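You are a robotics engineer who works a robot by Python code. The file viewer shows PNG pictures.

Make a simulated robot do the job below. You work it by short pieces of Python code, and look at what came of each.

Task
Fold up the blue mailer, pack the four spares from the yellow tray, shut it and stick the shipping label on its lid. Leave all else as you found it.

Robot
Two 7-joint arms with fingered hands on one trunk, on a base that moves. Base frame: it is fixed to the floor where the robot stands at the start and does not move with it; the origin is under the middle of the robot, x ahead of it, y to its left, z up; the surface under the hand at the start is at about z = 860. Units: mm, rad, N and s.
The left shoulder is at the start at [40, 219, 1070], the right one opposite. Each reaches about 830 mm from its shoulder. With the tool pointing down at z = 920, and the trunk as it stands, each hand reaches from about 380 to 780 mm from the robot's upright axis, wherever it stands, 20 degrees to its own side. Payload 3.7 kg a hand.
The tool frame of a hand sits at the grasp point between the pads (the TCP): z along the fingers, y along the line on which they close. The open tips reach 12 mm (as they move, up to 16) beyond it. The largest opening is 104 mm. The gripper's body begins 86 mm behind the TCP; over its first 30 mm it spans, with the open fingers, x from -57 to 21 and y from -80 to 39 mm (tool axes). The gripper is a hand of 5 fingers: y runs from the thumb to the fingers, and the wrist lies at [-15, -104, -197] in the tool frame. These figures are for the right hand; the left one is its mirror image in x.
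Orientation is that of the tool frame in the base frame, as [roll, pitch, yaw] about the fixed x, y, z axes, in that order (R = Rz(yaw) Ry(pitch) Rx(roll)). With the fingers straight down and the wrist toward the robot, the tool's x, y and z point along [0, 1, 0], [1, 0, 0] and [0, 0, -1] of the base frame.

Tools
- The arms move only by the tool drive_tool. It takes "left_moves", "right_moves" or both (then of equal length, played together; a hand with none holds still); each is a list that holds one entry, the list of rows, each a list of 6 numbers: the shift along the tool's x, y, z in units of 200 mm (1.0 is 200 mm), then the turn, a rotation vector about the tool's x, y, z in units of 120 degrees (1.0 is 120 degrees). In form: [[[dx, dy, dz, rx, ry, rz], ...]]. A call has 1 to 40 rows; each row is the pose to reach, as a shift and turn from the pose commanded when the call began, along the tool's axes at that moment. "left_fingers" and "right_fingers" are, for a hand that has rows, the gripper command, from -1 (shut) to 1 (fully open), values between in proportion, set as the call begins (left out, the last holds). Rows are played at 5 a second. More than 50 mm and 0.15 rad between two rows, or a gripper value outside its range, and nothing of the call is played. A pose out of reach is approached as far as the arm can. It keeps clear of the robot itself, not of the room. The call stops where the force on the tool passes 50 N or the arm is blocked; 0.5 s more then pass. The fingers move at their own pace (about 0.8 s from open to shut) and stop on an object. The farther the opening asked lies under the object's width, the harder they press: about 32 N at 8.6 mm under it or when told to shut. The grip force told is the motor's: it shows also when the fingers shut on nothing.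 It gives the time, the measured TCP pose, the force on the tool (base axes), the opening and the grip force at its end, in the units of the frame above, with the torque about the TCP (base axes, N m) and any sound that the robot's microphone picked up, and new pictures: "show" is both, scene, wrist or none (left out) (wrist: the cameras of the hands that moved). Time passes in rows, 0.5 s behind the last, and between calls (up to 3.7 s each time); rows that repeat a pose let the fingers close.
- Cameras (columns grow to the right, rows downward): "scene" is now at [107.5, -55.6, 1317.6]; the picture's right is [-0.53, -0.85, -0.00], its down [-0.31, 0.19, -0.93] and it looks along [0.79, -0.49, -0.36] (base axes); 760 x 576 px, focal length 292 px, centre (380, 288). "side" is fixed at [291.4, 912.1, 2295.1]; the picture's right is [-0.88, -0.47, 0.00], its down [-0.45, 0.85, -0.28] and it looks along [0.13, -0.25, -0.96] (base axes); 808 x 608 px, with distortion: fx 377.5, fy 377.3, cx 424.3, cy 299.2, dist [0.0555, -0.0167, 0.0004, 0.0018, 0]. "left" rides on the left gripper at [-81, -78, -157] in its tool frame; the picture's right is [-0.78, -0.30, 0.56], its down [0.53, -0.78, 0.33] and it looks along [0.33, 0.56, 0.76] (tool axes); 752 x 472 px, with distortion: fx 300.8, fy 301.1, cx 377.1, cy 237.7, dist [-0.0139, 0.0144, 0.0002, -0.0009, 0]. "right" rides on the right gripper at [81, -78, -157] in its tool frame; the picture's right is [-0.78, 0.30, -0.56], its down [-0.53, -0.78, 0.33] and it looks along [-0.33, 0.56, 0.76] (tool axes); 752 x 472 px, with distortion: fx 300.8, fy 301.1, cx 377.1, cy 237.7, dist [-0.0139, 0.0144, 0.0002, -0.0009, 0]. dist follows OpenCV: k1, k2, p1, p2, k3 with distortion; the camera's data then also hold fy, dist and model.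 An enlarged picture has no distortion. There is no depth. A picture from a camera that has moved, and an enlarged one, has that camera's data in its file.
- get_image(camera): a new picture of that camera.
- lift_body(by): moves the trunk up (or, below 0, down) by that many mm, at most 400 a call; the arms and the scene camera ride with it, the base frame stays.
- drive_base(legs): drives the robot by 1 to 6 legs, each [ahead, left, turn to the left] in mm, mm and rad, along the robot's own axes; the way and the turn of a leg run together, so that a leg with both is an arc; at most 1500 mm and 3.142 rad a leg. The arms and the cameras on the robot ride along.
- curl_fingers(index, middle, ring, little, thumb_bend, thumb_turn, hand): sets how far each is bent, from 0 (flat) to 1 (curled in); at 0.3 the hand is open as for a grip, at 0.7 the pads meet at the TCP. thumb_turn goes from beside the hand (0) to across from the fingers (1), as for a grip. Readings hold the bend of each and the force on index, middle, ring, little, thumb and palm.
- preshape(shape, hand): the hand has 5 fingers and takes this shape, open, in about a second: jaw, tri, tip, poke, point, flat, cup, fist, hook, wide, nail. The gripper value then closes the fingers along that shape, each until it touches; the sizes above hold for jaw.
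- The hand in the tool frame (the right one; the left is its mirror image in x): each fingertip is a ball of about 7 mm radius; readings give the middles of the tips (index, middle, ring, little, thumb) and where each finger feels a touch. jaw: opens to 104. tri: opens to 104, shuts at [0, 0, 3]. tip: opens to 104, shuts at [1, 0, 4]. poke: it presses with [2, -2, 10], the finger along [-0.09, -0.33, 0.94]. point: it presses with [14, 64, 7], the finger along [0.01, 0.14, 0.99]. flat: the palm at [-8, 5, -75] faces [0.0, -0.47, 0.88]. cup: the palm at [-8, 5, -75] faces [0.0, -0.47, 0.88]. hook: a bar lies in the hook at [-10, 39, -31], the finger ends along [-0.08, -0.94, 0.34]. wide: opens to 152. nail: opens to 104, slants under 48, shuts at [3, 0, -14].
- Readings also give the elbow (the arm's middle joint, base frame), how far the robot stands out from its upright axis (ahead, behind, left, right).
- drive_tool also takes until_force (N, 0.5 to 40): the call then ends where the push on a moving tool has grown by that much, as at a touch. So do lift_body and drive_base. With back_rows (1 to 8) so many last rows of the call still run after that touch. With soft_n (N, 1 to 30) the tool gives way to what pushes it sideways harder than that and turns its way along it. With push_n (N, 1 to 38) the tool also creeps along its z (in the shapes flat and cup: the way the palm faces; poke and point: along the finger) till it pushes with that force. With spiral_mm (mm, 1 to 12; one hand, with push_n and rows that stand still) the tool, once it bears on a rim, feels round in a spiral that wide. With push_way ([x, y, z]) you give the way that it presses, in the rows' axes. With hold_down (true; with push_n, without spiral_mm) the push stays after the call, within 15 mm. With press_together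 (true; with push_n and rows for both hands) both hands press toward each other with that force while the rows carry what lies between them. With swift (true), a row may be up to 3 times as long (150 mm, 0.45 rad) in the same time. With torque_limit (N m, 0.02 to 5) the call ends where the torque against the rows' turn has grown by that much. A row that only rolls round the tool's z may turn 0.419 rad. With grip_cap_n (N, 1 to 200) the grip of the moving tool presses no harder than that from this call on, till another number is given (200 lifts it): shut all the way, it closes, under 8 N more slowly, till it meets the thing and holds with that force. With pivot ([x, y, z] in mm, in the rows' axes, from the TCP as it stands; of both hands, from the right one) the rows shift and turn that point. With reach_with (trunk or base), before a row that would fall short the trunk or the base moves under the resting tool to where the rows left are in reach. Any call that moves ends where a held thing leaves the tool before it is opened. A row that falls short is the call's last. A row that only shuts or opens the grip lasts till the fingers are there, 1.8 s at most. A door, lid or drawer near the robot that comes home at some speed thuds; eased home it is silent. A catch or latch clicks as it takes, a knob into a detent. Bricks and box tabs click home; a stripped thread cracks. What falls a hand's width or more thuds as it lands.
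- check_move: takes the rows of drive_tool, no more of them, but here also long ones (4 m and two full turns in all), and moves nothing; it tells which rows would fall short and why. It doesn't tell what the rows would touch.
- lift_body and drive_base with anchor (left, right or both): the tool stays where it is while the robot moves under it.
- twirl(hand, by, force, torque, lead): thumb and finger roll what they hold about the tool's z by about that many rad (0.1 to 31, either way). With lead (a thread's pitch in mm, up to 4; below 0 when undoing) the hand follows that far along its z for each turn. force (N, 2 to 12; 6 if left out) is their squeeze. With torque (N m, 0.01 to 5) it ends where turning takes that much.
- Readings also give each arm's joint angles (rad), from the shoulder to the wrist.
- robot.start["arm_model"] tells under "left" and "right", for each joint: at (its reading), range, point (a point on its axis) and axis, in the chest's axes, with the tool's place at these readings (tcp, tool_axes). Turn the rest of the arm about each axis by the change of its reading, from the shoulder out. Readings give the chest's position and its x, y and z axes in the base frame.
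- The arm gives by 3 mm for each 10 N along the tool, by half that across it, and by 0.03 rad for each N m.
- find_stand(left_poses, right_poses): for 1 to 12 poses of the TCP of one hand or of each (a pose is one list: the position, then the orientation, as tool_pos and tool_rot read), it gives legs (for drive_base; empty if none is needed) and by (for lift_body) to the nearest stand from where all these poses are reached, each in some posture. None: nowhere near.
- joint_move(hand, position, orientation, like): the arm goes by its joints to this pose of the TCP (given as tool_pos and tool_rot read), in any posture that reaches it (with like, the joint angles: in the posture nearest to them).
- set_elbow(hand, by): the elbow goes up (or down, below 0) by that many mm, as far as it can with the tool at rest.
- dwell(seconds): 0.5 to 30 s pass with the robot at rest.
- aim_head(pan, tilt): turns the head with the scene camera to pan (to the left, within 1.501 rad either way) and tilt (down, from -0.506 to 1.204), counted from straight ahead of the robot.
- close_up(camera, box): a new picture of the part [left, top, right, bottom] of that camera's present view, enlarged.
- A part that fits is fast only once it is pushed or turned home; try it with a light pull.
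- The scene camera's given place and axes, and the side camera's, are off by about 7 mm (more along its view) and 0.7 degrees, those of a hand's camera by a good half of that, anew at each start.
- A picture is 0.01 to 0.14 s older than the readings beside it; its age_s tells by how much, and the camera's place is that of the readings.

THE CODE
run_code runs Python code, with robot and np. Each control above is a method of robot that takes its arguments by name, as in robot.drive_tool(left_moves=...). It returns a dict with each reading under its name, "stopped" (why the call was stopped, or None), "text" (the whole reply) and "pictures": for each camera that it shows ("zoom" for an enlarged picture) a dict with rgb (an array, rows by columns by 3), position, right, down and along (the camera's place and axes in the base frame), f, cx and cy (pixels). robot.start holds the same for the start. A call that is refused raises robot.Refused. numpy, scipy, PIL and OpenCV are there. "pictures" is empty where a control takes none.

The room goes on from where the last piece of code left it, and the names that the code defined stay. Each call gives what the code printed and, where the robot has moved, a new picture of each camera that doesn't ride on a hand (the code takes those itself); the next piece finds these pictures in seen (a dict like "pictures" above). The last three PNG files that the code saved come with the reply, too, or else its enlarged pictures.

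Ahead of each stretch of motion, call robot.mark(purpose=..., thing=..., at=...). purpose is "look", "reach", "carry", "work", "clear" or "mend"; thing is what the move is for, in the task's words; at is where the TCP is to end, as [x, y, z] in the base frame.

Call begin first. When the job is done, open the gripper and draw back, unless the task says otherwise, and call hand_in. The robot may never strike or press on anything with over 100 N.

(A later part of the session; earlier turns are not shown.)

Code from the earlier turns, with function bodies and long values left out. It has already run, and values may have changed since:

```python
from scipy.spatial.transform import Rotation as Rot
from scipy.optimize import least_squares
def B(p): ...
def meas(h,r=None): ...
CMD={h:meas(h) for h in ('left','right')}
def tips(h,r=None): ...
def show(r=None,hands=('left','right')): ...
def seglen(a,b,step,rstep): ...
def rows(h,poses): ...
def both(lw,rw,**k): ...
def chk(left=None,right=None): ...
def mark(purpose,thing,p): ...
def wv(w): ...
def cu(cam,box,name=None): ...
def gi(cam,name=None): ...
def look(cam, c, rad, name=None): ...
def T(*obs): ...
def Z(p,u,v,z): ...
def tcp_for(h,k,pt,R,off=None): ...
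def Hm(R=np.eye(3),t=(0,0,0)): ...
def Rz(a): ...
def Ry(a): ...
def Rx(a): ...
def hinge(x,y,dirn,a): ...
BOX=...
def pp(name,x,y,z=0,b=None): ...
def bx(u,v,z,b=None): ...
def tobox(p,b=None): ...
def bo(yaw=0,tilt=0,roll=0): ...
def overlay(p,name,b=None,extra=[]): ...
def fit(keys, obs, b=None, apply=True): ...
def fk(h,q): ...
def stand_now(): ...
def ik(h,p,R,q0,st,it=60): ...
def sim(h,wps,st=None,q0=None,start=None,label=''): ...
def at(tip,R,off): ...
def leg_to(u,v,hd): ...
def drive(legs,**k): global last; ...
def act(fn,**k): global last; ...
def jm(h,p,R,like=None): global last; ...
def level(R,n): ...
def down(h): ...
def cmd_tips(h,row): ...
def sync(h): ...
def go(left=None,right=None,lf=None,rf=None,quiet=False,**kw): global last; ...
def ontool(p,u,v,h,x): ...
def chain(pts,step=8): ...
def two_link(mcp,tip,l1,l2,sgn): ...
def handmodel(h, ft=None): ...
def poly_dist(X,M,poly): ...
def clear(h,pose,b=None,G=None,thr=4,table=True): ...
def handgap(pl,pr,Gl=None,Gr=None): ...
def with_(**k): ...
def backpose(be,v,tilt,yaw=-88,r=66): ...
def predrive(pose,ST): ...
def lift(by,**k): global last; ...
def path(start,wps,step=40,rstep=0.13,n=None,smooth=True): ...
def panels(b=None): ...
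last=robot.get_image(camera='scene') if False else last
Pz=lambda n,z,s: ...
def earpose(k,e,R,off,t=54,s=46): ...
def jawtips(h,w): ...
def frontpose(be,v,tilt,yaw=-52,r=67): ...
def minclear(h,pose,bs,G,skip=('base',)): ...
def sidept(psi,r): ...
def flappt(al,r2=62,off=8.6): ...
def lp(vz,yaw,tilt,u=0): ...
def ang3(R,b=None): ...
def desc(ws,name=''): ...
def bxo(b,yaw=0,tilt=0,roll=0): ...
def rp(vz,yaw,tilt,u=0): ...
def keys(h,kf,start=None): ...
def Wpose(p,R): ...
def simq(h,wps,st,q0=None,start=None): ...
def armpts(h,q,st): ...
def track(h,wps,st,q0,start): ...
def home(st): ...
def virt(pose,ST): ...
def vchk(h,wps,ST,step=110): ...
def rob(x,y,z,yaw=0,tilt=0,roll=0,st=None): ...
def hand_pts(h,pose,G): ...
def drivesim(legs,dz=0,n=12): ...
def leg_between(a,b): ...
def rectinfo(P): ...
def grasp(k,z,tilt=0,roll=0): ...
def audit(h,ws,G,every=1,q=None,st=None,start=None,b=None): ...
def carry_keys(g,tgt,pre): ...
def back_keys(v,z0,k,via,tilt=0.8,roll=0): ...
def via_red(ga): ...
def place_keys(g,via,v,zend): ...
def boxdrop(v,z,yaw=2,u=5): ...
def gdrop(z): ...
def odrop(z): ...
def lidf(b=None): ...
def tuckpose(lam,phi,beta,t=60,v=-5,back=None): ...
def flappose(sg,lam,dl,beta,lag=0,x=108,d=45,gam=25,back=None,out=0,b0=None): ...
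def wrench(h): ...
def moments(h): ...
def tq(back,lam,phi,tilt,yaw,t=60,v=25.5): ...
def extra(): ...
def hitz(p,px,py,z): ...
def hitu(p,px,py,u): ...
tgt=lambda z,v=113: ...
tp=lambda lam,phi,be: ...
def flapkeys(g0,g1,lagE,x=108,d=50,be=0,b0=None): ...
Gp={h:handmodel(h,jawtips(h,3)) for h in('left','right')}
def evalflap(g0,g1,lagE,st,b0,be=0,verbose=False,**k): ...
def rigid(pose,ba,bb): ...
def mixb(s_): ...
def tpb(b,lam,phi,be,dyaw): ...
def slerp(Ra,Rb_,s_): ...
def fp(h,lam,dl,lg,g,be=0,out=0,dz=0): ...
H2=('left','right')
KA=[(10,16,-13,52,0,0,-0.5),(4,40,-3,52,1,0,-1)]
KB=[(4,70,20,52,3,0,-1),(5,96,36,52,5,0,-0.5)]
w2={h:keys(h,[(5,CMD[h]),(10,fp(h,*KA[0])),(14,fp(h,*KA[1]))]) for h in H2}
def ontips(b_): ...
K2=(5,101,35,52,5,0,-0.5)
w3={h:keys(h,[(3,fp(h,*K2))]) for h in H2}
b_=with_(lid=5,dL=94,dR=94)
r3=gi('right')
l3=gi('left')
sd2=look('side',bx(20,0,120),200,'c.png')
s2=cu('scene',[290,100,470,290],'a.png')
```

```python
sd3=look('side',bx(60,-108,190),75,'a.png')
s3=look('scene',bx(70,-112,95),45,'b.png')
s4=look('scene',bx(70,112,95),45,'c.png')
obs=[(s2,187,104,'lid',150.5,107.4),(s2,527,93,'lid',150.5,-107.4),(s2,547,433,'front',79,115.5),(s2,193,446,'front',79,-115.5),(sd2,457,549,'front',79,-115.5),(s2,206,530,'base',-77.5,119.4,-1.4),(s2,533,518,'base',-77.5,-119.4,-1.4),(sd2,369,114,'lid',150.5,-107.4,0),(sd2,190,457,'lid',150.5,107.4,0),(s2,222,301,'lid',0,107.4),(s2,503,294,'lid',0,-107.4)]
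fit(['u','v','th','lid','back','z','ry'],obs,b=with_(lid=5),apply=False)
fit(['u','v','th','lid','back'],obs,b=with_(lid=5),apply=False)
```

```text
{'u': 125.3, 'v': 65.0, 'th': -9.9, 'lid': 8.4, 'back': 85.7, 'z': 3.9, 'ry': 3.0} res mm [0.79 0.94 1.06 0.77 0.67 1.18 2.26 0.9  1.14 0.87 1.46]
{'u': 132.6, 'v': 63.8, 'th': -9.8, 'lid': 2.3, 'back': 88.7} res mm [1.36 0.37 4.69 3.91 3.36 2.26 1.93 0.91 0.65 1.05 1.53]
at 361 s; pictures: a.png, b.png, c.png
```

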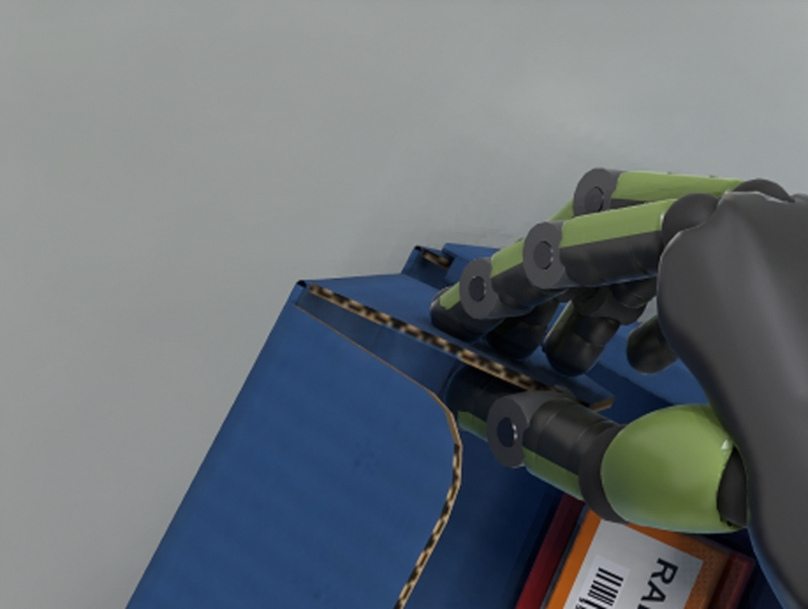

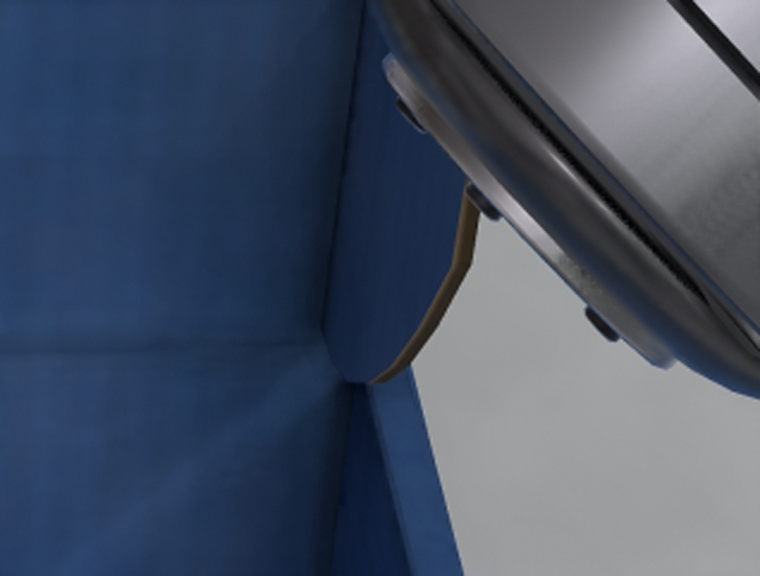

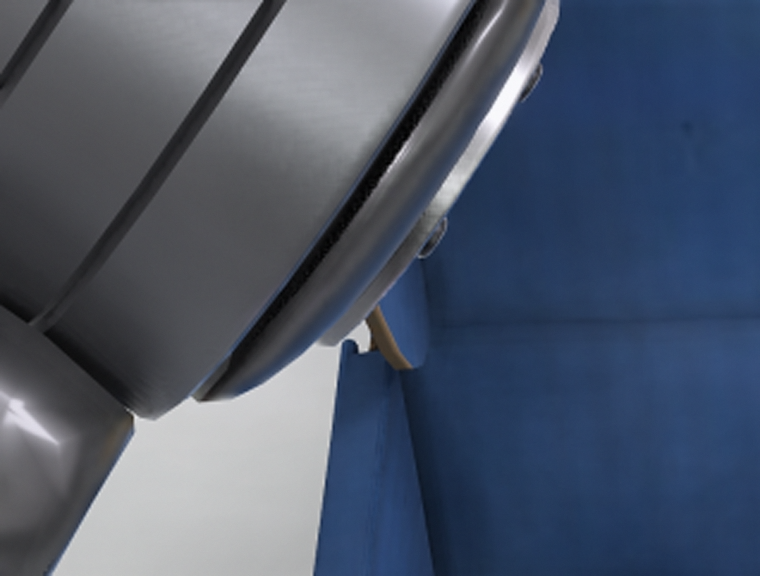

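```python
bF=dict(BOX,u=125.3,v=65.0,th=-9.9,lid=8.4,back=85.7,z=3.9,ry=3.0,dL=90,dR=88)
fit(['dR'],[(sd3,306,287,'dR',0,144),(sd3,600,405,'dR',71,118),(sd3,612,400,'dR',71,66)],b=bF,apply=False)
ontips(dict(bF,dL=90,dR=90))
l4=cu('left',[330,190,510,370]); overlay(l4,'a.png',dict(bF,dL=90))
r4=cu('right',[250,190,430,370]); overlay(r4,'b.png',dict(bF,dR=90))
overlay(sd3,'c.png',dict(bF,dR=90))
```

```text
{'dR': 86.3} res mm [0.45 3.61 1.3 ]
left (array([-0.8 ,  8.15, -1.4 ]), array([0.16, 0.01, 0.33])) [[36.9, -109.8, -2.6], [47.3, -96.6, -4.0], [63.5, -86.2, -4.2], [79.6, -82.9, -13.2], [48.9, -107.8, 12.1]]
right (array([-0.45, -9.19,  0.5 ]), array([-0.11, -0.03, -0.31])) [[33.3, 110.6, -7.7], [45.5, 98.1, -10.2], [59.3, 87.0, -12.1], [77.7, 83.9, -20.0], [46.5, 107.1, 6.8]]
at 361 s; pictures: a.png, b.png, c.png
```

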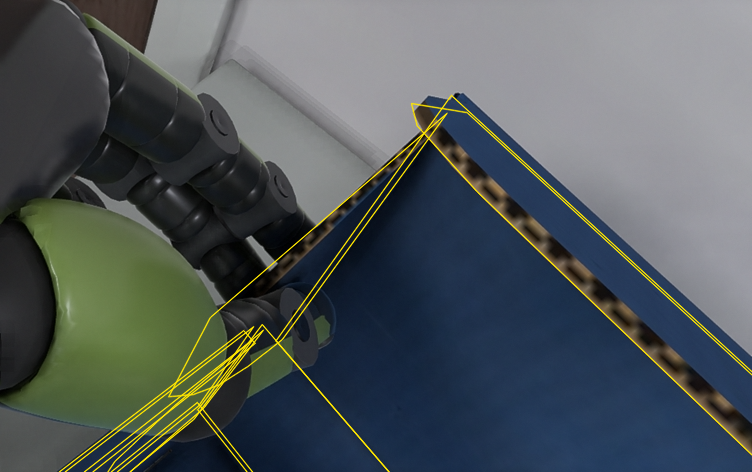

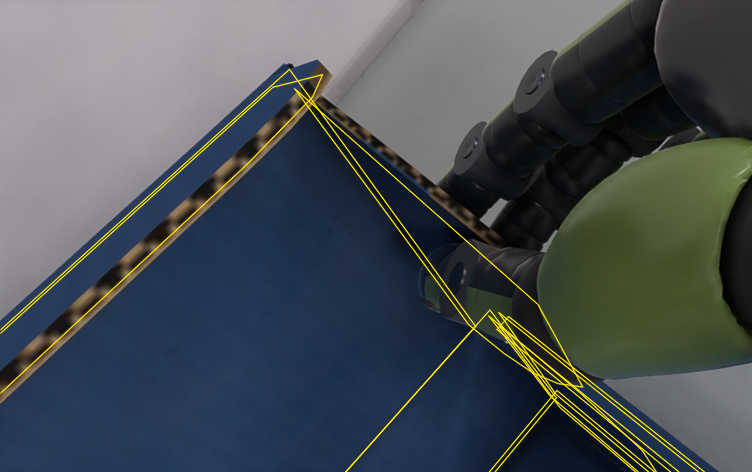

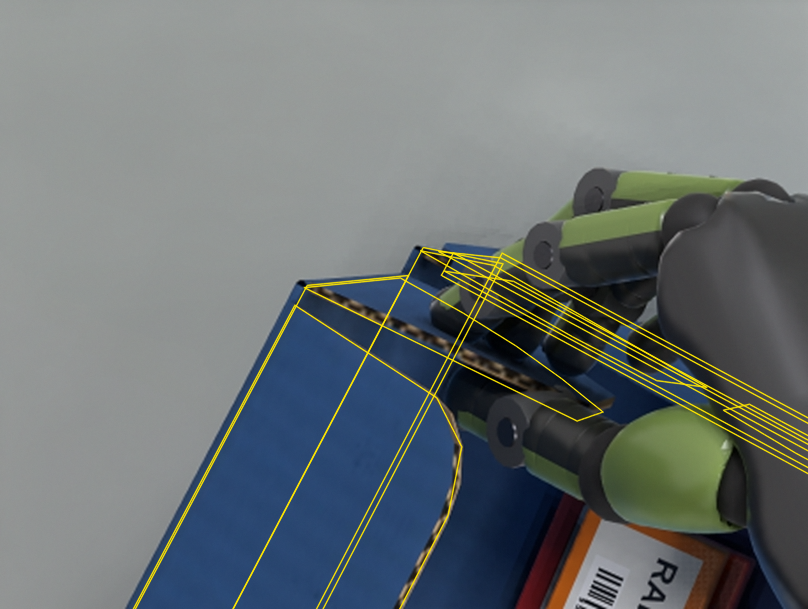

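```python
par={}
for h in H2:
    sg=1 if h=='left' else -1
    f=lambda x_: flappose(sg,8.4,x_[2],5,lag=35,x=x_[0],d=x_[1],gam=52,b0=bF)[0][0]-CMD[h][0]
    par[h]=least_squares(f,[107,42,100]).x; print(h,par[h])
BOX.update(u=125.3,v=65.0,th=-9.9,back=85.7,lid=8,dL=95,dR=95)
def fq(h,lam,ddl,g,out=0,yawabs=67,dz=0):
    x_,d_,dl=par[h]; dl=dl+ddl
    p,R=flappose(1 if h=='left' else -1,lam,dl,5,lag=dl-yawabs,x=x_,d=d_,gam=g,out=out)[0]; return (p+[0,0,dz],R)
DD={'left':3,'right':9}
w4={h:keys(h,[(3,fq(h,7,DD[h],52)),(7,fq(h,23,DD[h],46))]) for h in H2}
w5={h:keys(h,[(7,fq(h,46,DD[h]-1,38))],start=w4[h][-1]) for h in H2}
print([handgap(a,b_,Gp['left'],Gp['right']) for a,b_ in zip(w4['left']+w5['left'],w4['right']+w5['right'])][::3],handgap(w5['left'][-1],w5['right'][-1],Gp['left'],Gp['right']))
for h in H2: print(tobox(CMD[h][0]).round(1),[tobox(w_[0]).round(1).tolist() for w_ in w4[h][::2]],tobox(w5[h][-1][0]).round(1),minclear(h,w5[h][-1],[panels(with_(lid=46))],handmodel(h),skip=('base','dL','dR')))
chk(left=w4['left']+w5['left'],right=w4['right']+w5['right'])
```

```text
left [106.99  47.16 102.39]
right [106.96  43.48  98.56]
[(75, 'flange', 'flange'), (63, 'flange', 'flange'), (56, 'flange', 'flange'), (49, 'flange', 'flange'), (43, 'flange', 'flange')] (42, 'flange', 'flange')
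[ 37.3  98.4 185.7] [[36.3, 97.4, 185.6], [30.9, 96.0, 184.8], [20.4, 95.5, 178.9], [3.7, 96.0, 166.5]] [-24.5  96.6 128.6] (3.4, 'r1L')
[  40.5 -102.2  185.7] [[39.4, -99.4, 185.6], [34.9, -95.4, 185.0], [24.8, -94.2, 179.5], [7.5, -95.4, 167.8]] [-21.5 -96.  131.2] (6.1, 'r1R')
every row is in reach
left fingertips at the last pose, as now bent (base frame): [[392.0, 1241.0, 998.0], [388.0, 1244.0, 981.0], [379.0, 1245.0, 965.0], [366.0, 1254.0, 955.0], [383.0, 1227.0, 989.0]]
right fingertips at the last pose, as now bent (base frame): [[403.0, 1037.0, 1001.0], [398.0, 1034.0, 985.0], [391.0, 1031.0, 969.0], [377.0, 1023.0, 957.0], [393.0, 1051.0, 991.0]]
at 361 s; pictures: scene, side
```

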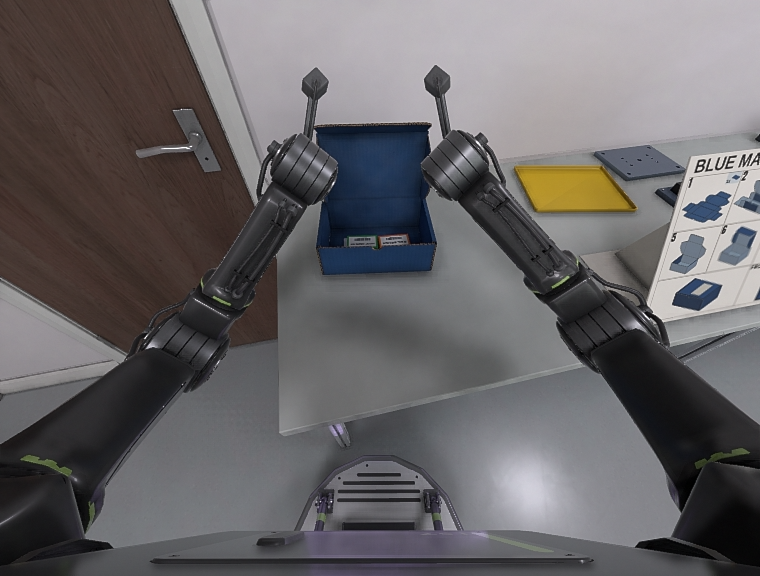

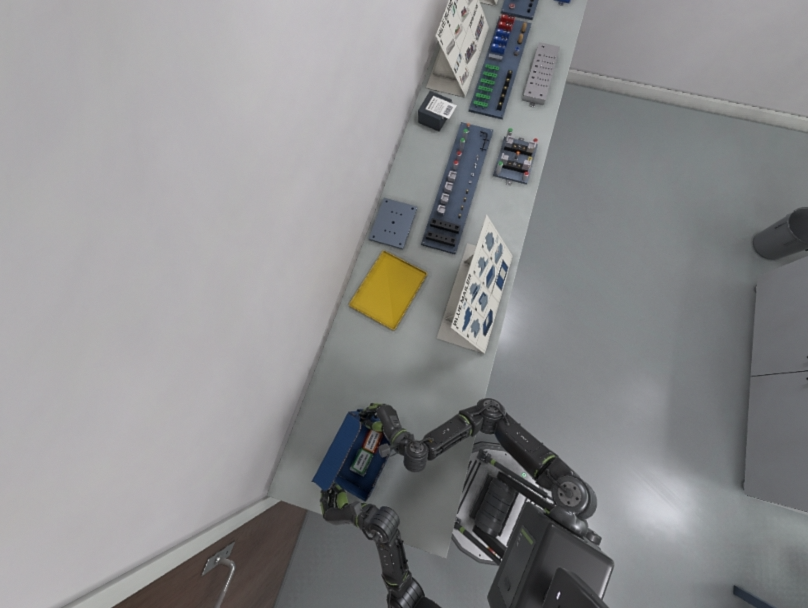

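```python
mark('work','blue mailer lid',w5['right'][-1][0])
go(left=w4['left'],right=w4['right']); print(extra())
b_=with_(lid=23,dL=95,dR=95); ontips(b_)
s2=cu('scene',[290,100,470,290],'a.png'); overlay(s2,'b.png',b_)
sd2=look('side',bx(20,0,120),200,'c.png')
```

```text
t 362.9 stopped: None chest z 1178.9 []
  left p [ 146.68  163.65 1029.8 ] err [1.47 4.51 0.81] 1.2 F [0.4  9.21 2.3 ] w 0.1 elbow [-160.73  413.84  950.5 ] ff [12.3, 3.2, 0.0, 0.0, 6.5, 0.1]
     q [0.693, 0.253, -0.77, 1.892, -0.428, -1.569, 2.164]
  right p [ 114.06  -34.37 1032.2 ] err [-2.06 -4.06  1.71] 1.2 F [-2.46 -7.35  1.8 ] w 0.0 elbow [-273.32 -173.97  979.  ] ff [13.1, 2.1, 0.1, 0.0, 6.3, 0.0]
     q [0.812, 0.349, -0.897, 1.868, -0.271, -1.524, 2.265]
  TEXT: left joints allow a turn about the tool's z of: [6.283, -1.396] | right joints allow a turn about the tool's z of: [1.571, -3.316]
[]
left (array([-1.19,  9.15,  2.3 ]), array([ 0.03, -0.01,  0.36])) [[34.4, -110.7, -3.3], [48.3, -97.0, -4.1], [64.6, -89.0, -7.0], [80.0, -87.6, -17.4], [50.3, -108.1, 11.6]]
right (array([-1.16, -7.67,  1.8 ]), array([-0.03, -0.07, -0.37])) [[30.3, 110.7, -3.9], [43.7, 99.2, -5.2], [59.6, 90.3, -8.7], [77.7, 89.4, -17.8], [46.0, 108.1, 11.8]]
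at 363 s; pictures: scene, side, a.png, b.png, c.png
```

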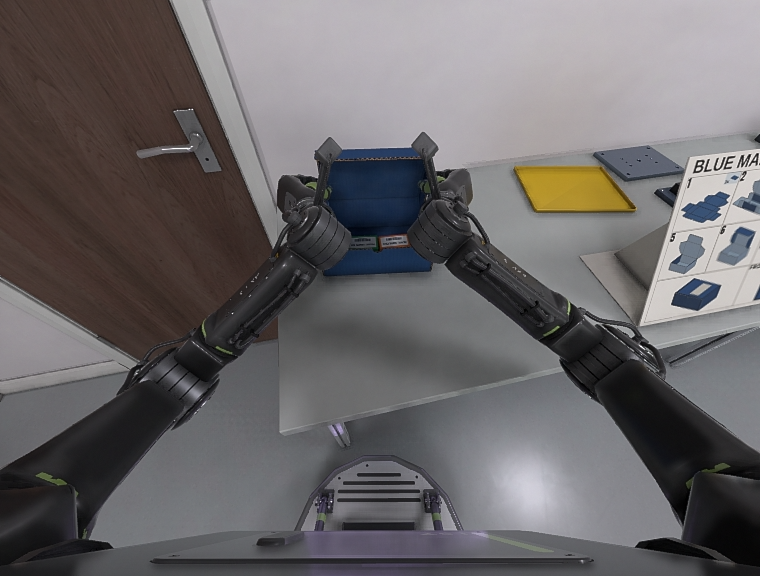

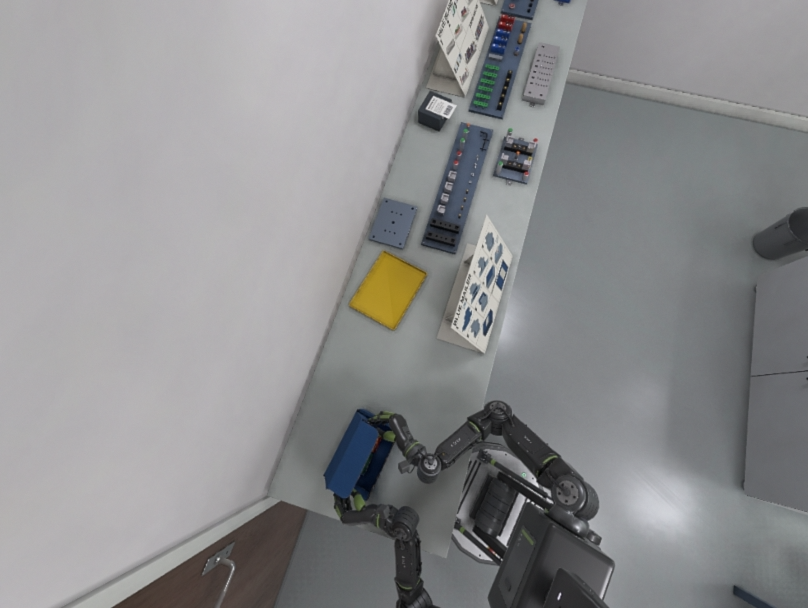

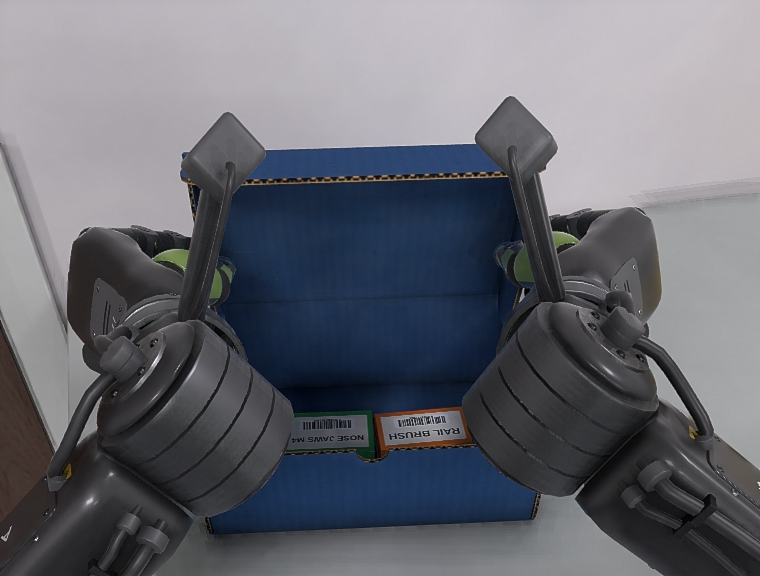

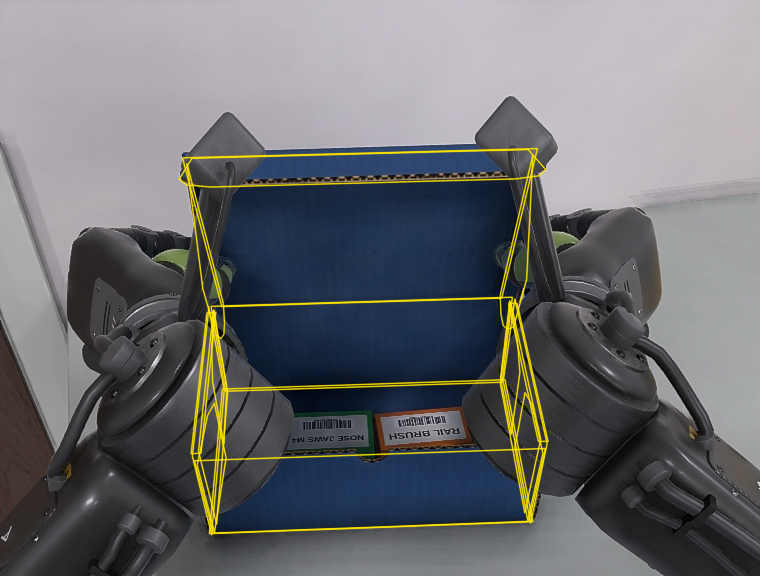

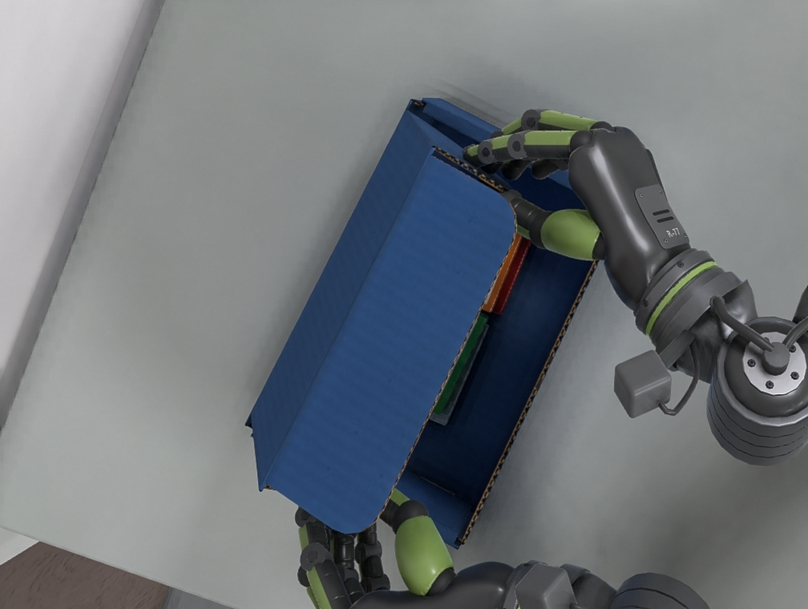

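```python
w5={h:keys(h,[(7,fq(h,45,DD[h]-3,35))]) for h in H2}
for h in H2: print(minclear(h,w5[h][-1],[panels(with_(lid=45))],handmodel(h),skip=('base','dL','dR')))
print(handgap(w5['left'][-1],w5['right'][-1],Gp['left'],Gp['right']))
go(left=w5['left'],right=w5['right']); print(extra())
b_=with_(lid=45,dL=94,dR=94); ontips(b_)
s2=cu('scene',[290,100,470,290],'a.png'); overlay(s2,'b.png',b_)
sd2=look('side',bx(20,0,120),200,'c.png')
```

```text
(6.7, 'r1L')
(9.4, 'sR')
(38, 'flange', 'flange')
t 364.9 stopped: None chest z 1179.1 []
  left p [119.06 167.39 995.3 ] err [0.38 1.67 2.36] 0.4 F [0.69 4.76 3.2 ] w 0.8 elbow [-197.52  440.14  924.5 ] ff [7.6, 1.6, 0.0, 0.0, 4.8, 0.0]
     q [0.548, 0.316, -0.916, 1.901, -0.761, -1.463, 2.384]
  right p [ 86.98 -29.51 998.3 ] err [-0.85 -2.12  2.29] 0.9 F [-1.01 -4.8   0.9 ] w 0.0 elbow [-307.48 -178.97  952.5 ] ff [9.6, 1.0, 0.1, 0.0, 5.4, 0.0]
     q [0.672, 0.393, -1.037, 1.88, -0.637, -1.449, 2.478]
  TEXT: left joints allow a turn about the tool's z of: [6.283, -1.571] | right joints allow a turn about the tool's z of: [1.92, -3.665]
[]
left (array([-0.14,  4.81,  3.2 ]), array([-0.05, -0.13,  0.17])) [[33.6, -110.6, -1.4], [49.9, -100.8, -2.0], [67.0, -94.6, -6.4], [82.5, -96.7, -16.7], [49.7, -109.5, 13.5]]
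right (array([-0.17, -4.9 ,  0.9 ]), array([ 0.06, -0.13, -0.24])) [[28.7, 109.6, -3.2], [45.5, 101.8, -2.9], [61.1, 95.0, -9.0], [79.1, 97.9, -17.8], [44.5, 108.4, 12.6]]
at 365 s; pictures: scene, side, a.png, b.png, c.png
```

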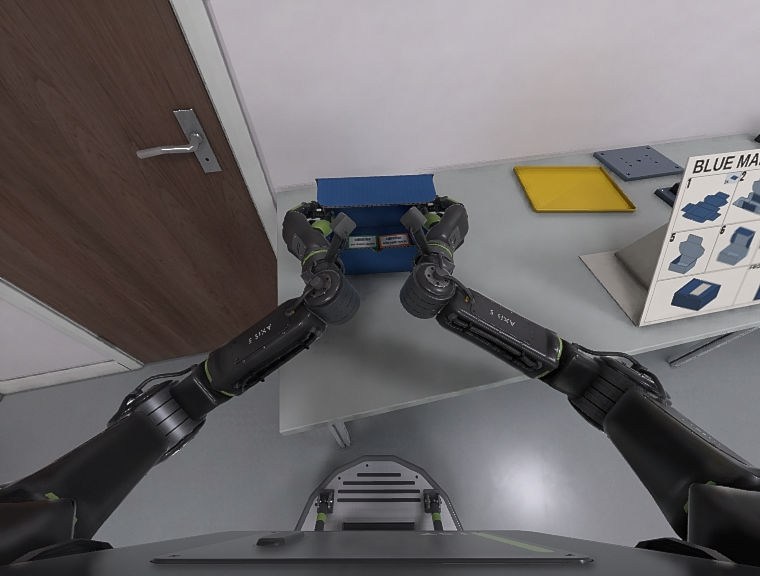

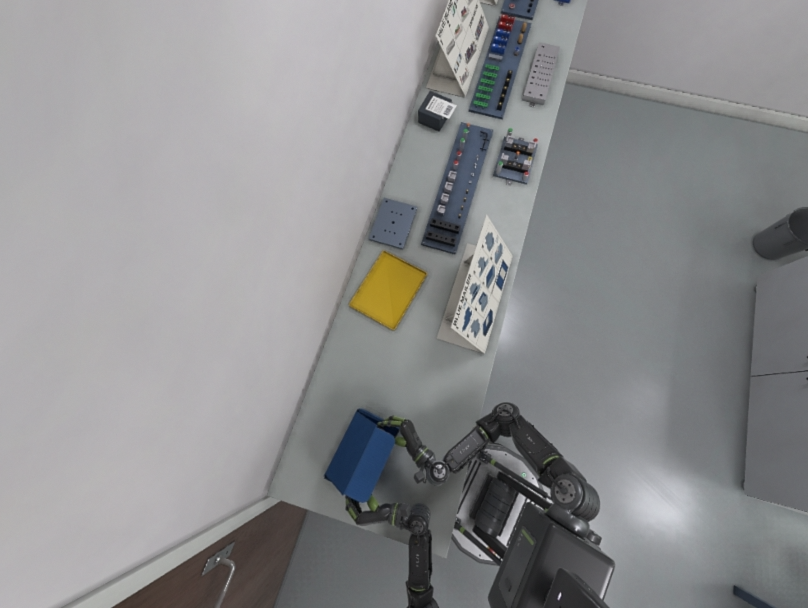

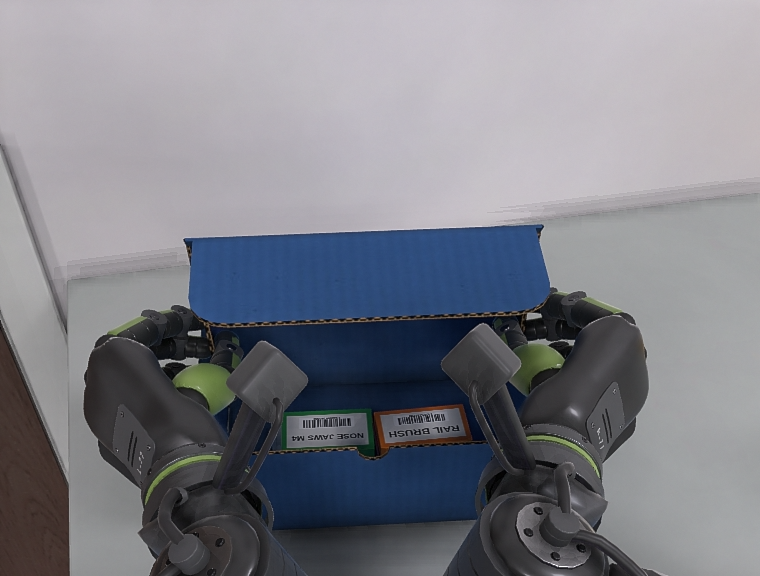

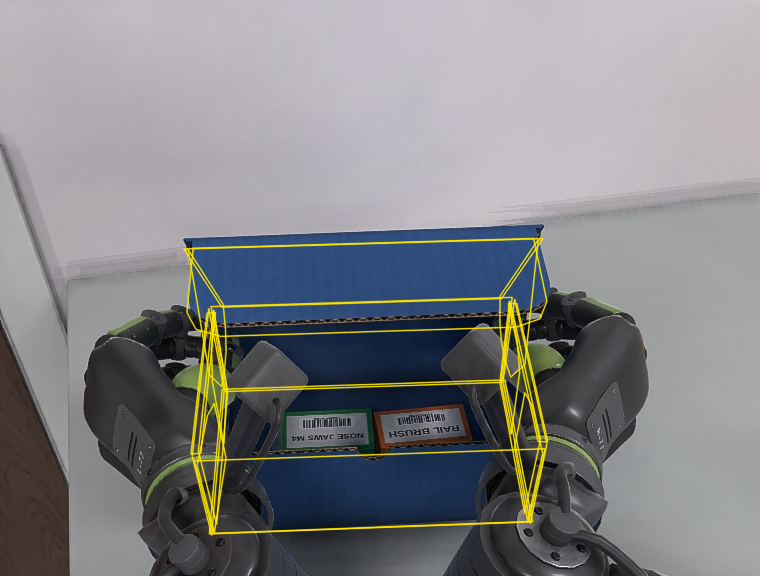

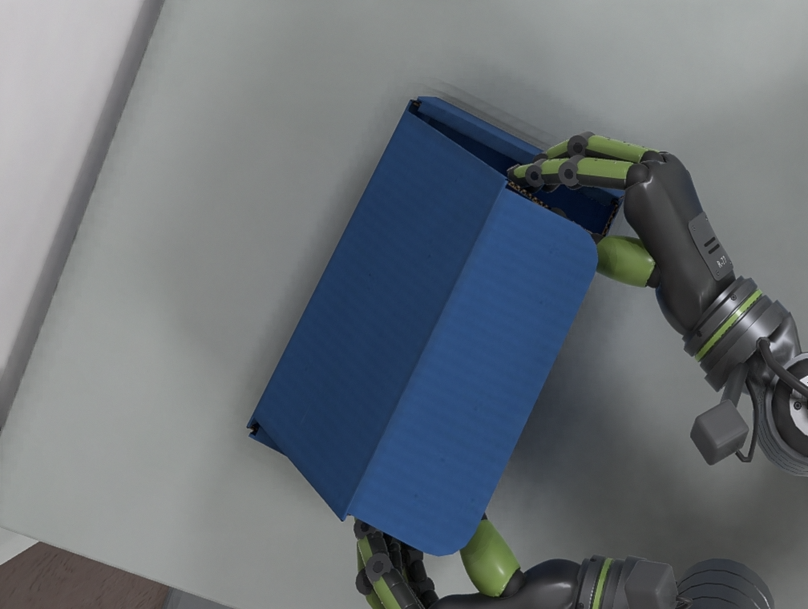

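```python
obs=[(s2,184,239,'lid',150.5,107.4,0),(s2,543,225,'lid',150.5,-107.4,0),(sd2,505,177,'lid',150.5,-107.4,0),(sd2,343,520,'lid',150.5,107.4,0),(sd2,411,101,'back',80,-115.5),(sd2,249,428,'back',80,115.5),(s2,228,325,'tuck',75,82),(s2,516,313,'tuck',75,-82),(s2,368,446,'front',79,0)]
fit(['u','v','th','lid','back','tuck'],obs,b=with_(lid=44))
BOX.update(dL=90,dR=90)
GsL=handmodel('left',np.array([[-7.2,4.5,3.8],[8.7,0.9,2.5],[27.3,3.9,0],[42.5,6.3,-12.1],[-1.1,0.8,1.6]])); tipL=np.array([-7.2,4.5,3.8])
def om2lam(om): return 180-BOX['back']-om
def lidpress(om,x=85,v=35,gap=0,yaw=-70,tilt=0,roll=0):
    b_=with_(lid=om2lam(om)); return at(pp('lid',x,v,-7-gap,b_),bo(yaw,tilt,roll),tipL),b_
om0=180-BOX['back']-BOX['lid']; print('omega',om0)
for yw,tl,rl in[(-70,0,0),(-70,10,0),(-60,0,0),(-80,15,0),(-75,10,-10),(-75,10,10)]:
    row=[]
    for om in(om0,30,0):
        po,b_=lidpress(om,yaw=yw,tilt=tl,roll=rl); q,e1_,e2_,J=ik('left',*po,[1.08,0.52,-0.79,1.43,1.46,-1.47,-0.68],stand_now())
        M,poly=panels(b_)['lid']; dd={k:round((poly_dist(po[0]+S[:,:3]@po[1].T,M,poly)-S[:,3]).min(),1) for k,S in GsL.items()}
        row.append((round(np.linalg.norm(J[5]-J[1])),round(float(q[5]),2),sorted([(float(v_),k) for k,v_ in dd.items()])[:3]))
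    print(yw,tl,rl,row)
```

```text
{'u': 133.1, 'v': 63.6, 'th': -8.5, 'lid': 40.1, 'back': 89.3, 'tuck': 54.6} res mm [0.29 0.94 1.5  0.96 0.32 0.34 2.35 1.61 3.13]
omega 50.61149081263812
-70 0 0 [(582, -1.38, [(-1.4, 'index'), (3.4, 'thumb'), (10.0, 'middle')]), (560, -1.37, [(-1.4, 'index'), (2.7, 'thumb'), (6.6, 'middle')]), (546, -1.32, [(-1.4, 'index'), (-0.1, 'middle'), (0.8, 'thumb')])]
-70 10 0 [(565, -1.29, [(-1.4, 'index'), (0.5, 'thumb'), (9.6, 'middle')]), (544, -1.26, [(-1.4, 'index'), (2.1, 'thumb'), (6.0, 'middle')]), (531, -1.21, [(-1.4, 'index'), (-0.7, 'middle'), (0.1, 'thumb')])]
-60 0 0 [(564, -1.34, [(-1.4, 'index'), (0.5, 'thumb'), (8.7, 'middle')]), (543, -1.33, [(-1.4, 'index'), (2.2, 'thumb'), (5.7, 'middle')]), (529, -1.28, [(-1.4, 'index'), (-0.1, 'middle'), (0.8, 'thumb')])]
-80 15 0 [(585, -1.35, [(-1.4, 'index'), (3.1, 'thumb'), (10.4, 'middle')]), (564, -1.32, [(-1.4, 'index'), (2.3, 'thumb'), (6.4, 'middle')]), (553, -1.26, [(-1.4, 'index'), (-1.1, 'middle'), (-0.2, 'thumb')])]
-75 10 -10 [(606, -1.42, [(-1.4, 'index'), (2.8, 'thumb'), (8.3, 'middle')]), (584, -1.4, [(-1.4, 'index'), (1.5, 'thumb'), (3.9, 'middle')]), (572, -1.34, [(-3.8, 'ring'), (-3.5, 'middle'), (-1.4, 'index')])]
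-75 10 10 [(548, -1.24, [(-1.4, 'index'), (1.8, 'thumb'), (11.6, 'middle')]), (527, -1.22, [(-1.4, 'index'), (3.1, 'thumb'), (8.6, 'middle')]), (515, -1.16, [(-1.4, 'index'), (1.2, 'thumb'), (2.0, 'middle')])]
at 365 s; pictures: none, as the robot has not moved
```

```python
fit(['u','v','th','lid','tuck'],obs[:-1],b=with_(back=86.5)); BOX['back']=86.5
om0=180-BOX['back']-BOX['lid']; print(om0)
LO=dict(yaw=-70,tilt=5,roll=5)
L0=CMD['left']; R0_=CMD['right']; print(tobox(L0[0]),tobox(R0_[0]))
tL=lidpress(om0,gap=5,**LO)[0]; print(tobox(tL[0]),np.degrees(Rot.from_matrix(tL[1]@L0[1].T).magnitude()))
mid=fp('left',18,-2,-5,52)[1]
print(np.degrees(Rot.from_matrix(mid@L0[1].T).magnitude()),np.degrees(Rot.from_matrix(mid@tL[1].T).magnitude()))
S_=lambda s_: slerp(L0[1],tL[1],s_)
wsL=keys('left',[(2,(bx(-30,104,133),S_(0.01))),(5,(bx(-72,122,140),S_(0.1))),(9,(bx(-60,185,180),S_(0.3))),(14,(bx(5,160,215),S_(0.58))),(19,(bx(52,60,195),S_(0.86))),(23,tL)])
G24=handmodel('left',jawtips('left',24))
audit('left',wsL,G24)
print([handgap(w_,R0_,G24,handmodel('right'))[0] for w_ in wsL])
```

```text
{'u': 129.1, 'v': 63.8, 'th': -8.4, 'lid': 42.8, 'tuck': 54.7} res mm [0.48 0.75 0.98 0.69 0.47 0.15 1.81 2.19]
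50.6720024721335
[-25.18  99.33 130.14] [-27.62 -96.22 133.21]
[ 42.61  41.88 155.81] 134.971227058545
60.65596869451706 83.19877644255817
 1 [117. 168. 994.] hand-box -1 dL arm-box 55 hand-card 513 arm-card 510  m 0.55/6 e0 elbow [-197.  442.  924.]
 2 [115. 171. 996.] hand-box 2 dL arm-box 58 hand-card 517 arm-card 516  m 0.56/6 e0 elbow [-197.  448.  925.]
 3 [103. 177. 998.] hand-box 5 dL arm-box 71 hand-card 525 arm-card 528  m 0.53/4 e0 elbow [-201.  462.  926.]
 4 [  85.  185. 1000.] hand-box 13 dL arm-box 91 hand-card 539 arm-card 549  m 0.43/4 e0 elbow [-207.  486.  929.]
 5 [  76.  195. 1003.] hand-box 25 dL arm-box 105 hand-card 555 arm-card 570  m 0.36/4 e0 elbow [-209.  512.  938.]
 6 [  78.  210. 1010.] hand-box 32 dL arm-box 112 hand-card 577 arm-card 596  m 0.31/4 e0 elbow [-208.  544.  957.]
 7 [  83.  230. 1020.] hand-box 47 dL arm-box 123 hand-card 605 arm-card 628  m 0.27/4 e0 elbow [-209.  581.  986.]
 8 [  89.  248. 1033.] hand-box 63 tuck arm-box 136 hand-card 631 arm-card 658  m 0.25/4 e0 elbow [-211.  613. 1020.]
 9 [  97.  256. 1043.] hand-box 69 tuck arm-box 144 hand-card 647 arm-card 677  m 0.28/4 e0 elbow [-211.  631. 1049.]
10 [ 106.  254. 1052.] hand-box 69 tuck arm-box 144 hand-card 653 arm-card 686  m 0.33/4 e0 elbow [-205.  637. 1070.]
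11 [ 119.  248. 1061.] hand-box 63 lid arm-box 143 hand-card 653 arm-card 690  m 0.40/4 e0 elbow [-194.  637. 1089.]
12 [ 133.  241. 1069.] hand-box 57 lid arm-box 141 hand-card 647 arm-card 690  m 0.50/4 e0 elbow [-179.  632. 1110.]
13 [ 147.  232. 1075.] hand-box 54 lid arm-box 138 hand-card 639 arm-card 689  m 0.61/4 e0 elbow [-163.  624. 1134.]
14 [ 157.  221. 1078.] hand-box 49 lid arm-box 136 hand-card 631 arm-card 685  m 0.72/4 e0 elbow [-148.  612. 1159.]
15 [ 166.  205. 1077.] hand-box 38 lid arm-box 128 hand-card 616 arm-card 673  m 0.83/4 e0 elbow [-131.  594. 1182.]
16 [ 175.  180. 1074.] hand-box 25 lid arm-box 113 hand-card 594 arm-card 652  m 0.96/3 e0 elbow [-111.  565. 1192.]
17 [ 182.  153. 1069.] hand-box 20 lid arm-box 95 hand-card 570 arm-card 627  m 0.99/3 e0 elbow [ -93.  531. 1193.]
18 [ 187.  129. 1064.] hand-box 23 lid arm-box 82 hand-card 546 arm-card 604  m 1.00/2 e0 elbow [ -79.  496. 1193.]
19 [ 189.  116. 1058.] hand-box 26 lid arm-box 77 hand-card 531 arm-card 589  m 0.91/2 e0 elbow [ -72.  470. 1194.]
20 [ 189.  109. 1051.] hand-box 25 lid arm-box 74 hand-card 522 arm-card 579  m 0.85/2 e0 elbow [ -68.  451. 1194.]
21 [ 187.  104. 1042.] hand-box 21 lid arm-box 68 hand-card 514 arm-card 569  m 0.80/2 e0 elbow [ -66.  435. 1193.]
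22 [ 183.  100. 1031.] hand-box 13 lid arm-box 61 hand-card 507 arm-card 559  m 0.76/2 e0 elbow [ -64.  423. 1192.]
23 [ 177.   99. 1019.] hand-box 2 lid arm-box 51 hand-card 501 arm-card 551  m 0.74/2 e0 elbow [ -64.  416. 1190.]
[41, 46, 54, 70, 87, 108, 135, 161, 178, 186, 191, 196, 200, 202, 197, 186, 173, 163, 154, 145, 136, 127, 117]
at 365 s; pictures: none, as the robot has not moved
```

```python
tL=lidpress(om0,gap=9,**LO)[0]
wsL=keys('left',[(2,(bx(-31,102,133),S_(0.01))),(5,(bx(-72,118,140),S_(0.1))),(9,(bx(-56,178,180),S_(0.32))),(14,(bx(10,152,215),S_(0.6))),(18,(bx(54,64,197),S_(0.85))),(22,tL)])
G32=handmodel('left',jawtips('left',32))
print([minclear('left',w_,[panels()],G32) for w_ in wsL])
Rr=(R0_[0]+Rz(BOX['th'])[:3,:3]@np.array([0,-5,0.]),R0_[1])
wsR=keys('right',[(2,Rr),(8,Rr)])
mark('reach','blue mailer lid',tL[0])
go(left=wsL[:8],right=wsR,lf=wv(32)); print(extra())
if not last['stopped']:
    go(left=wsL[8:],lf=-1,grip_cap_n=25); print(extra())
s2=cu('scene',[290,130,470,300],'a.png')
sd2=look('side',bx(20,0,120),200,'b.png')
l3=gi('left','c.png')
```

```text
!! step too long left 30.8 0.159
[(1.5, 'dL'), (3.0, 'dL'), (5.3, 'dL'), (12.4, 'dL'), (23.3, 'dL'), (31.2, 'dL'), (42.5, 'dL'), (57.7, 'tuck'), (62.8, 'tuck'), (61.6, 'lid'), (55.8, 'lid'), (52.1, 'lid'), (48.6, 'lid'), (42.7, 'lid'), (31.8, 'lid'), (21.5, 'lid'), (22.4, 'dL'), (26.6, 'lid'), (26.4, 'lid'), (22.6, 'lid'), (15.5, 'lid'), (4.9, 'lid')]
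t 367.0 stopped: None chest z 1179.3 []
  left p [  90.66  242.01 1035.3 ] err [-0.53  0.74  2.12] 0.2 F [-0.39  0.08  0.8 ] w 32.7 elbow [-209.75  610.89 1026.9 ] ff [0.0, 0.0, 0.1, 0.0, 0.1, 0.1]
     q [0.606, 0.951, -0.883, 2.257, -0.276, -1.03, 2.086]
  right p [ 88.26 -30.7  997.4 ] err [1.09 1.25 1.73] 0.2 F [-0.54 -1.11  3.4 ] w 0.0 elbow [-309.6  -181.79  951.4 ] ff [5.5, 0.1, 0.1, 0.0, 4.8, 0.0]
     q [0.667, 0.407, -1.031, 1.887, -0.625, -1.431, 2.475]
  TEXT: left joints allow a turn about the tool's z of: [1.047, -1.745] | right joints allow a turn about the tool's z of: [1.92, -3.665]
[]
Traceback (most recent call last):
  File "code235", line 10, in <module>
    go(left=wsL[8:],lf=-1,grip_cap_n=25); print(extra())
    ~~^^^^^^^^^^^^^^^^^^^^^^^^^^^^^^^^^^
  File "code39", line 13, in go
    last=robot.drive_tool(**kw)
Refused: row 8 steps farther than a row can; nothing moved
at 367 s; pictures: scene, side
```

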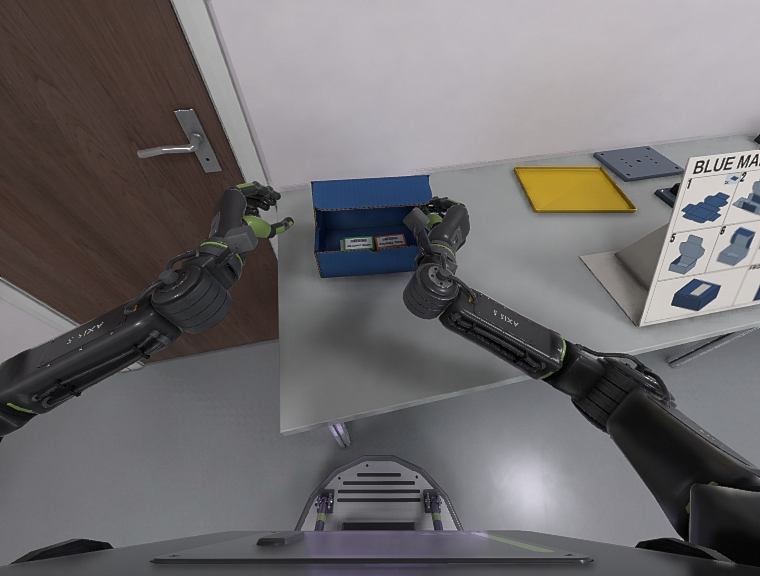

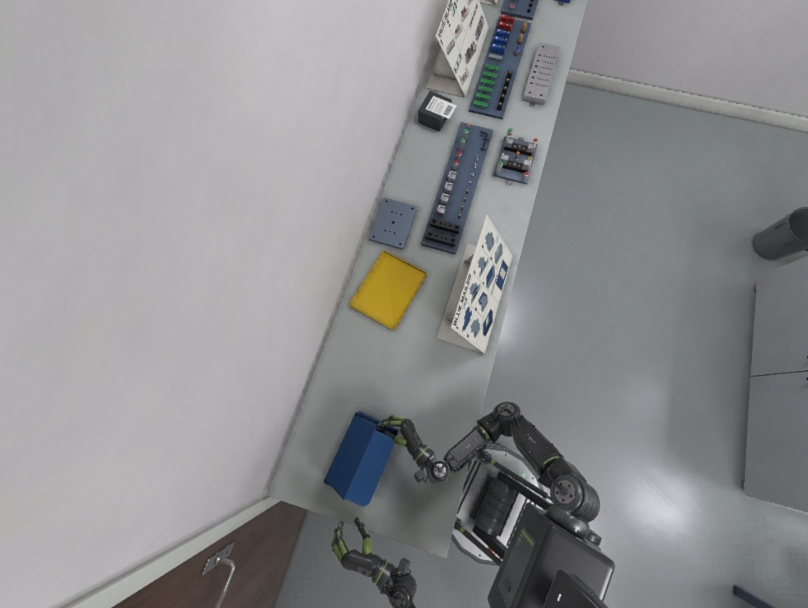

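```python
_go0=go
def go(left=None,right=None,**kw):
    hs={h:ws for h,ws in(('left',left),('right',right)) if ws}
    n=len(next(iter(hs.values()))); out={h:[] for h in hs}; prev={h:CMD[h] for h in hs}
    for i in range(n):
        m=1
        for h in hs:
            a,b_=prev[h],hs[h][i]
            m=max(m,int(np.ceil(np.linalg.norm(b_[0]-a[0])/49.5)),int(np.ceil(Rot.from_matrix(b_[1]@a[1].T).magnitude()/0.149)))
        for h in hs:
            a,b_=prev[h],hs[h][i]
            out[h]+=[(a[0]+(b_[0]-a[0])*(k+1)/m,slerp(a[1],b_[1],(k+1)/m)) for k in range(m)]; prev[h]=b_
    return _go0(left=out.get('left'),right=out.get('right'),**kw)
s2=cu('scene',[290,130,470,300],'a.png')
sd2=look('side',bx(20,0,120),200,'b.png')
l3=gi('left','c.png')
```

```text
at 367 s; pictures: a.png, b.png, c.png
```

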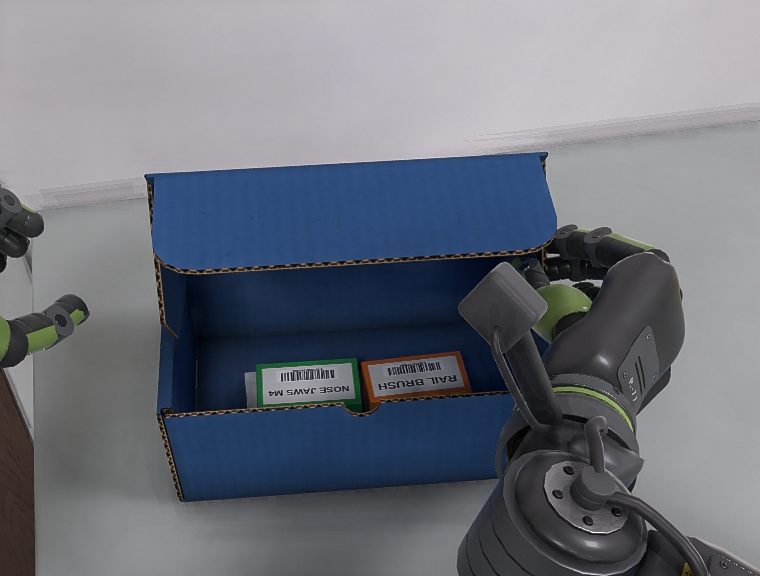

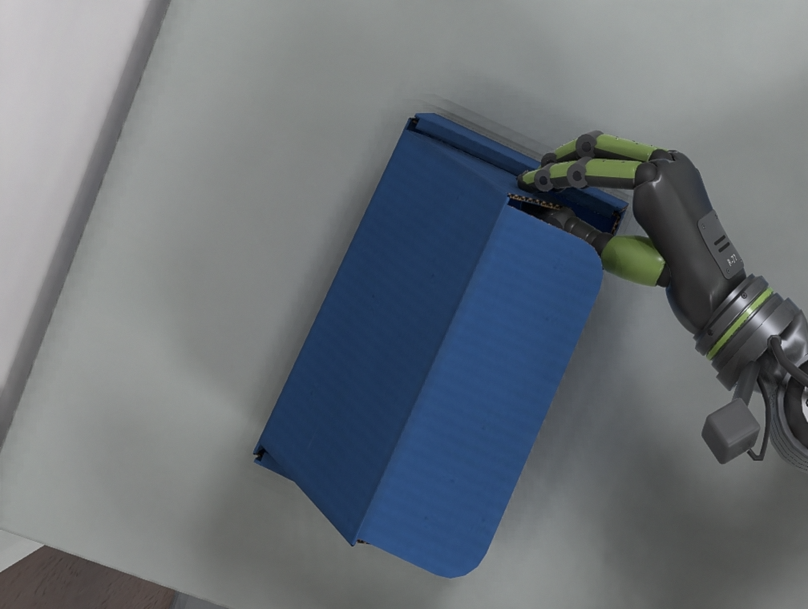

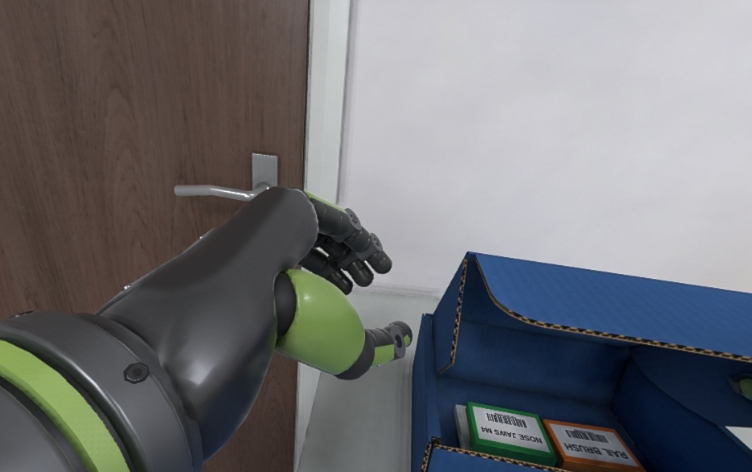

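```python
obs=[(s2,146,175,'lid',150.5,107.4,0),(s2,548,153,'lid',150.5,-107.4,0),(sd2,508,195,'lid',150.5,-107.4,0),(sd2,353,545,'lid',150.5,107.4,0),(sd2,408,120,'back',80,-115.5),(sd2,255,451,'back',80,115.5),(s2,190,272,'tuck',75,82),(s2,520,252,'tuck',75,-82),(s2,163,416,'front',79,-115.5),(s2,181,502,'base',-77.5,119.4,-1.4),(sd2,621,210,'front',79,115.5),(l3,469,252,'lid',150.5,107.4,0),(l3,431,445,'front',79,-115.5),(s2,163,321,'dL',71,-118),(l3,452,364,'dL',71,-118)]
fit(['u','v','th','lid','back','tuck','front','dL'],obs)
om0=180-BOX['back']-BOX['lid']; print(om0)
L0=CMD['left']; tL=lidpress(om0,gap=8,**LO)[0]; S_=lambda s_: slerp(L0[1],tL[1],s_); print(tobox(L0[0]),tobox(tL[0]))
wsL=keys('left',[(6,(bx(10,146,215),S_(0.45))),(11,(bx(56,60,195),S_(0.82))),(15,tL)])
print([minclear('left',w_,[panels()],GsL) for w_ in wsL])
overlay(s2,'a.png')
```

```text
{'u': 129.7, 'v': 73.8, 'th': -6.8, 'lid': 42.2, 'back': 87.8, 'tuck': 52.9, 'front': 87.8, 'dL': 87.8} res mm [1.22 1.21 0.35 0.7  2.04 1.14 1.61 2.1  1.24 0.35 3.22 1.53 1.4  1.15 2.29]
49.93391880505297
[-58.21 161.66 170.38] [ 42.12  41.88 157.26]
[(45.7, 'dL'), (40.5, 'lid'), (37.5, 'lid'), (36.7, 'lid'), (37.1, 'lid'), (37.9, 'lid'), (37.1, 'lid'), (31.3, 'lid'), (29.9, 'lid'), (35.2, 'lid'), (37.1, 'lid'), (34.9, 'lid'), (29.8, 'lid'), (20.0, 'lid'), (6.6, 'lid')]
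at 367 s; pictures: a.png
```

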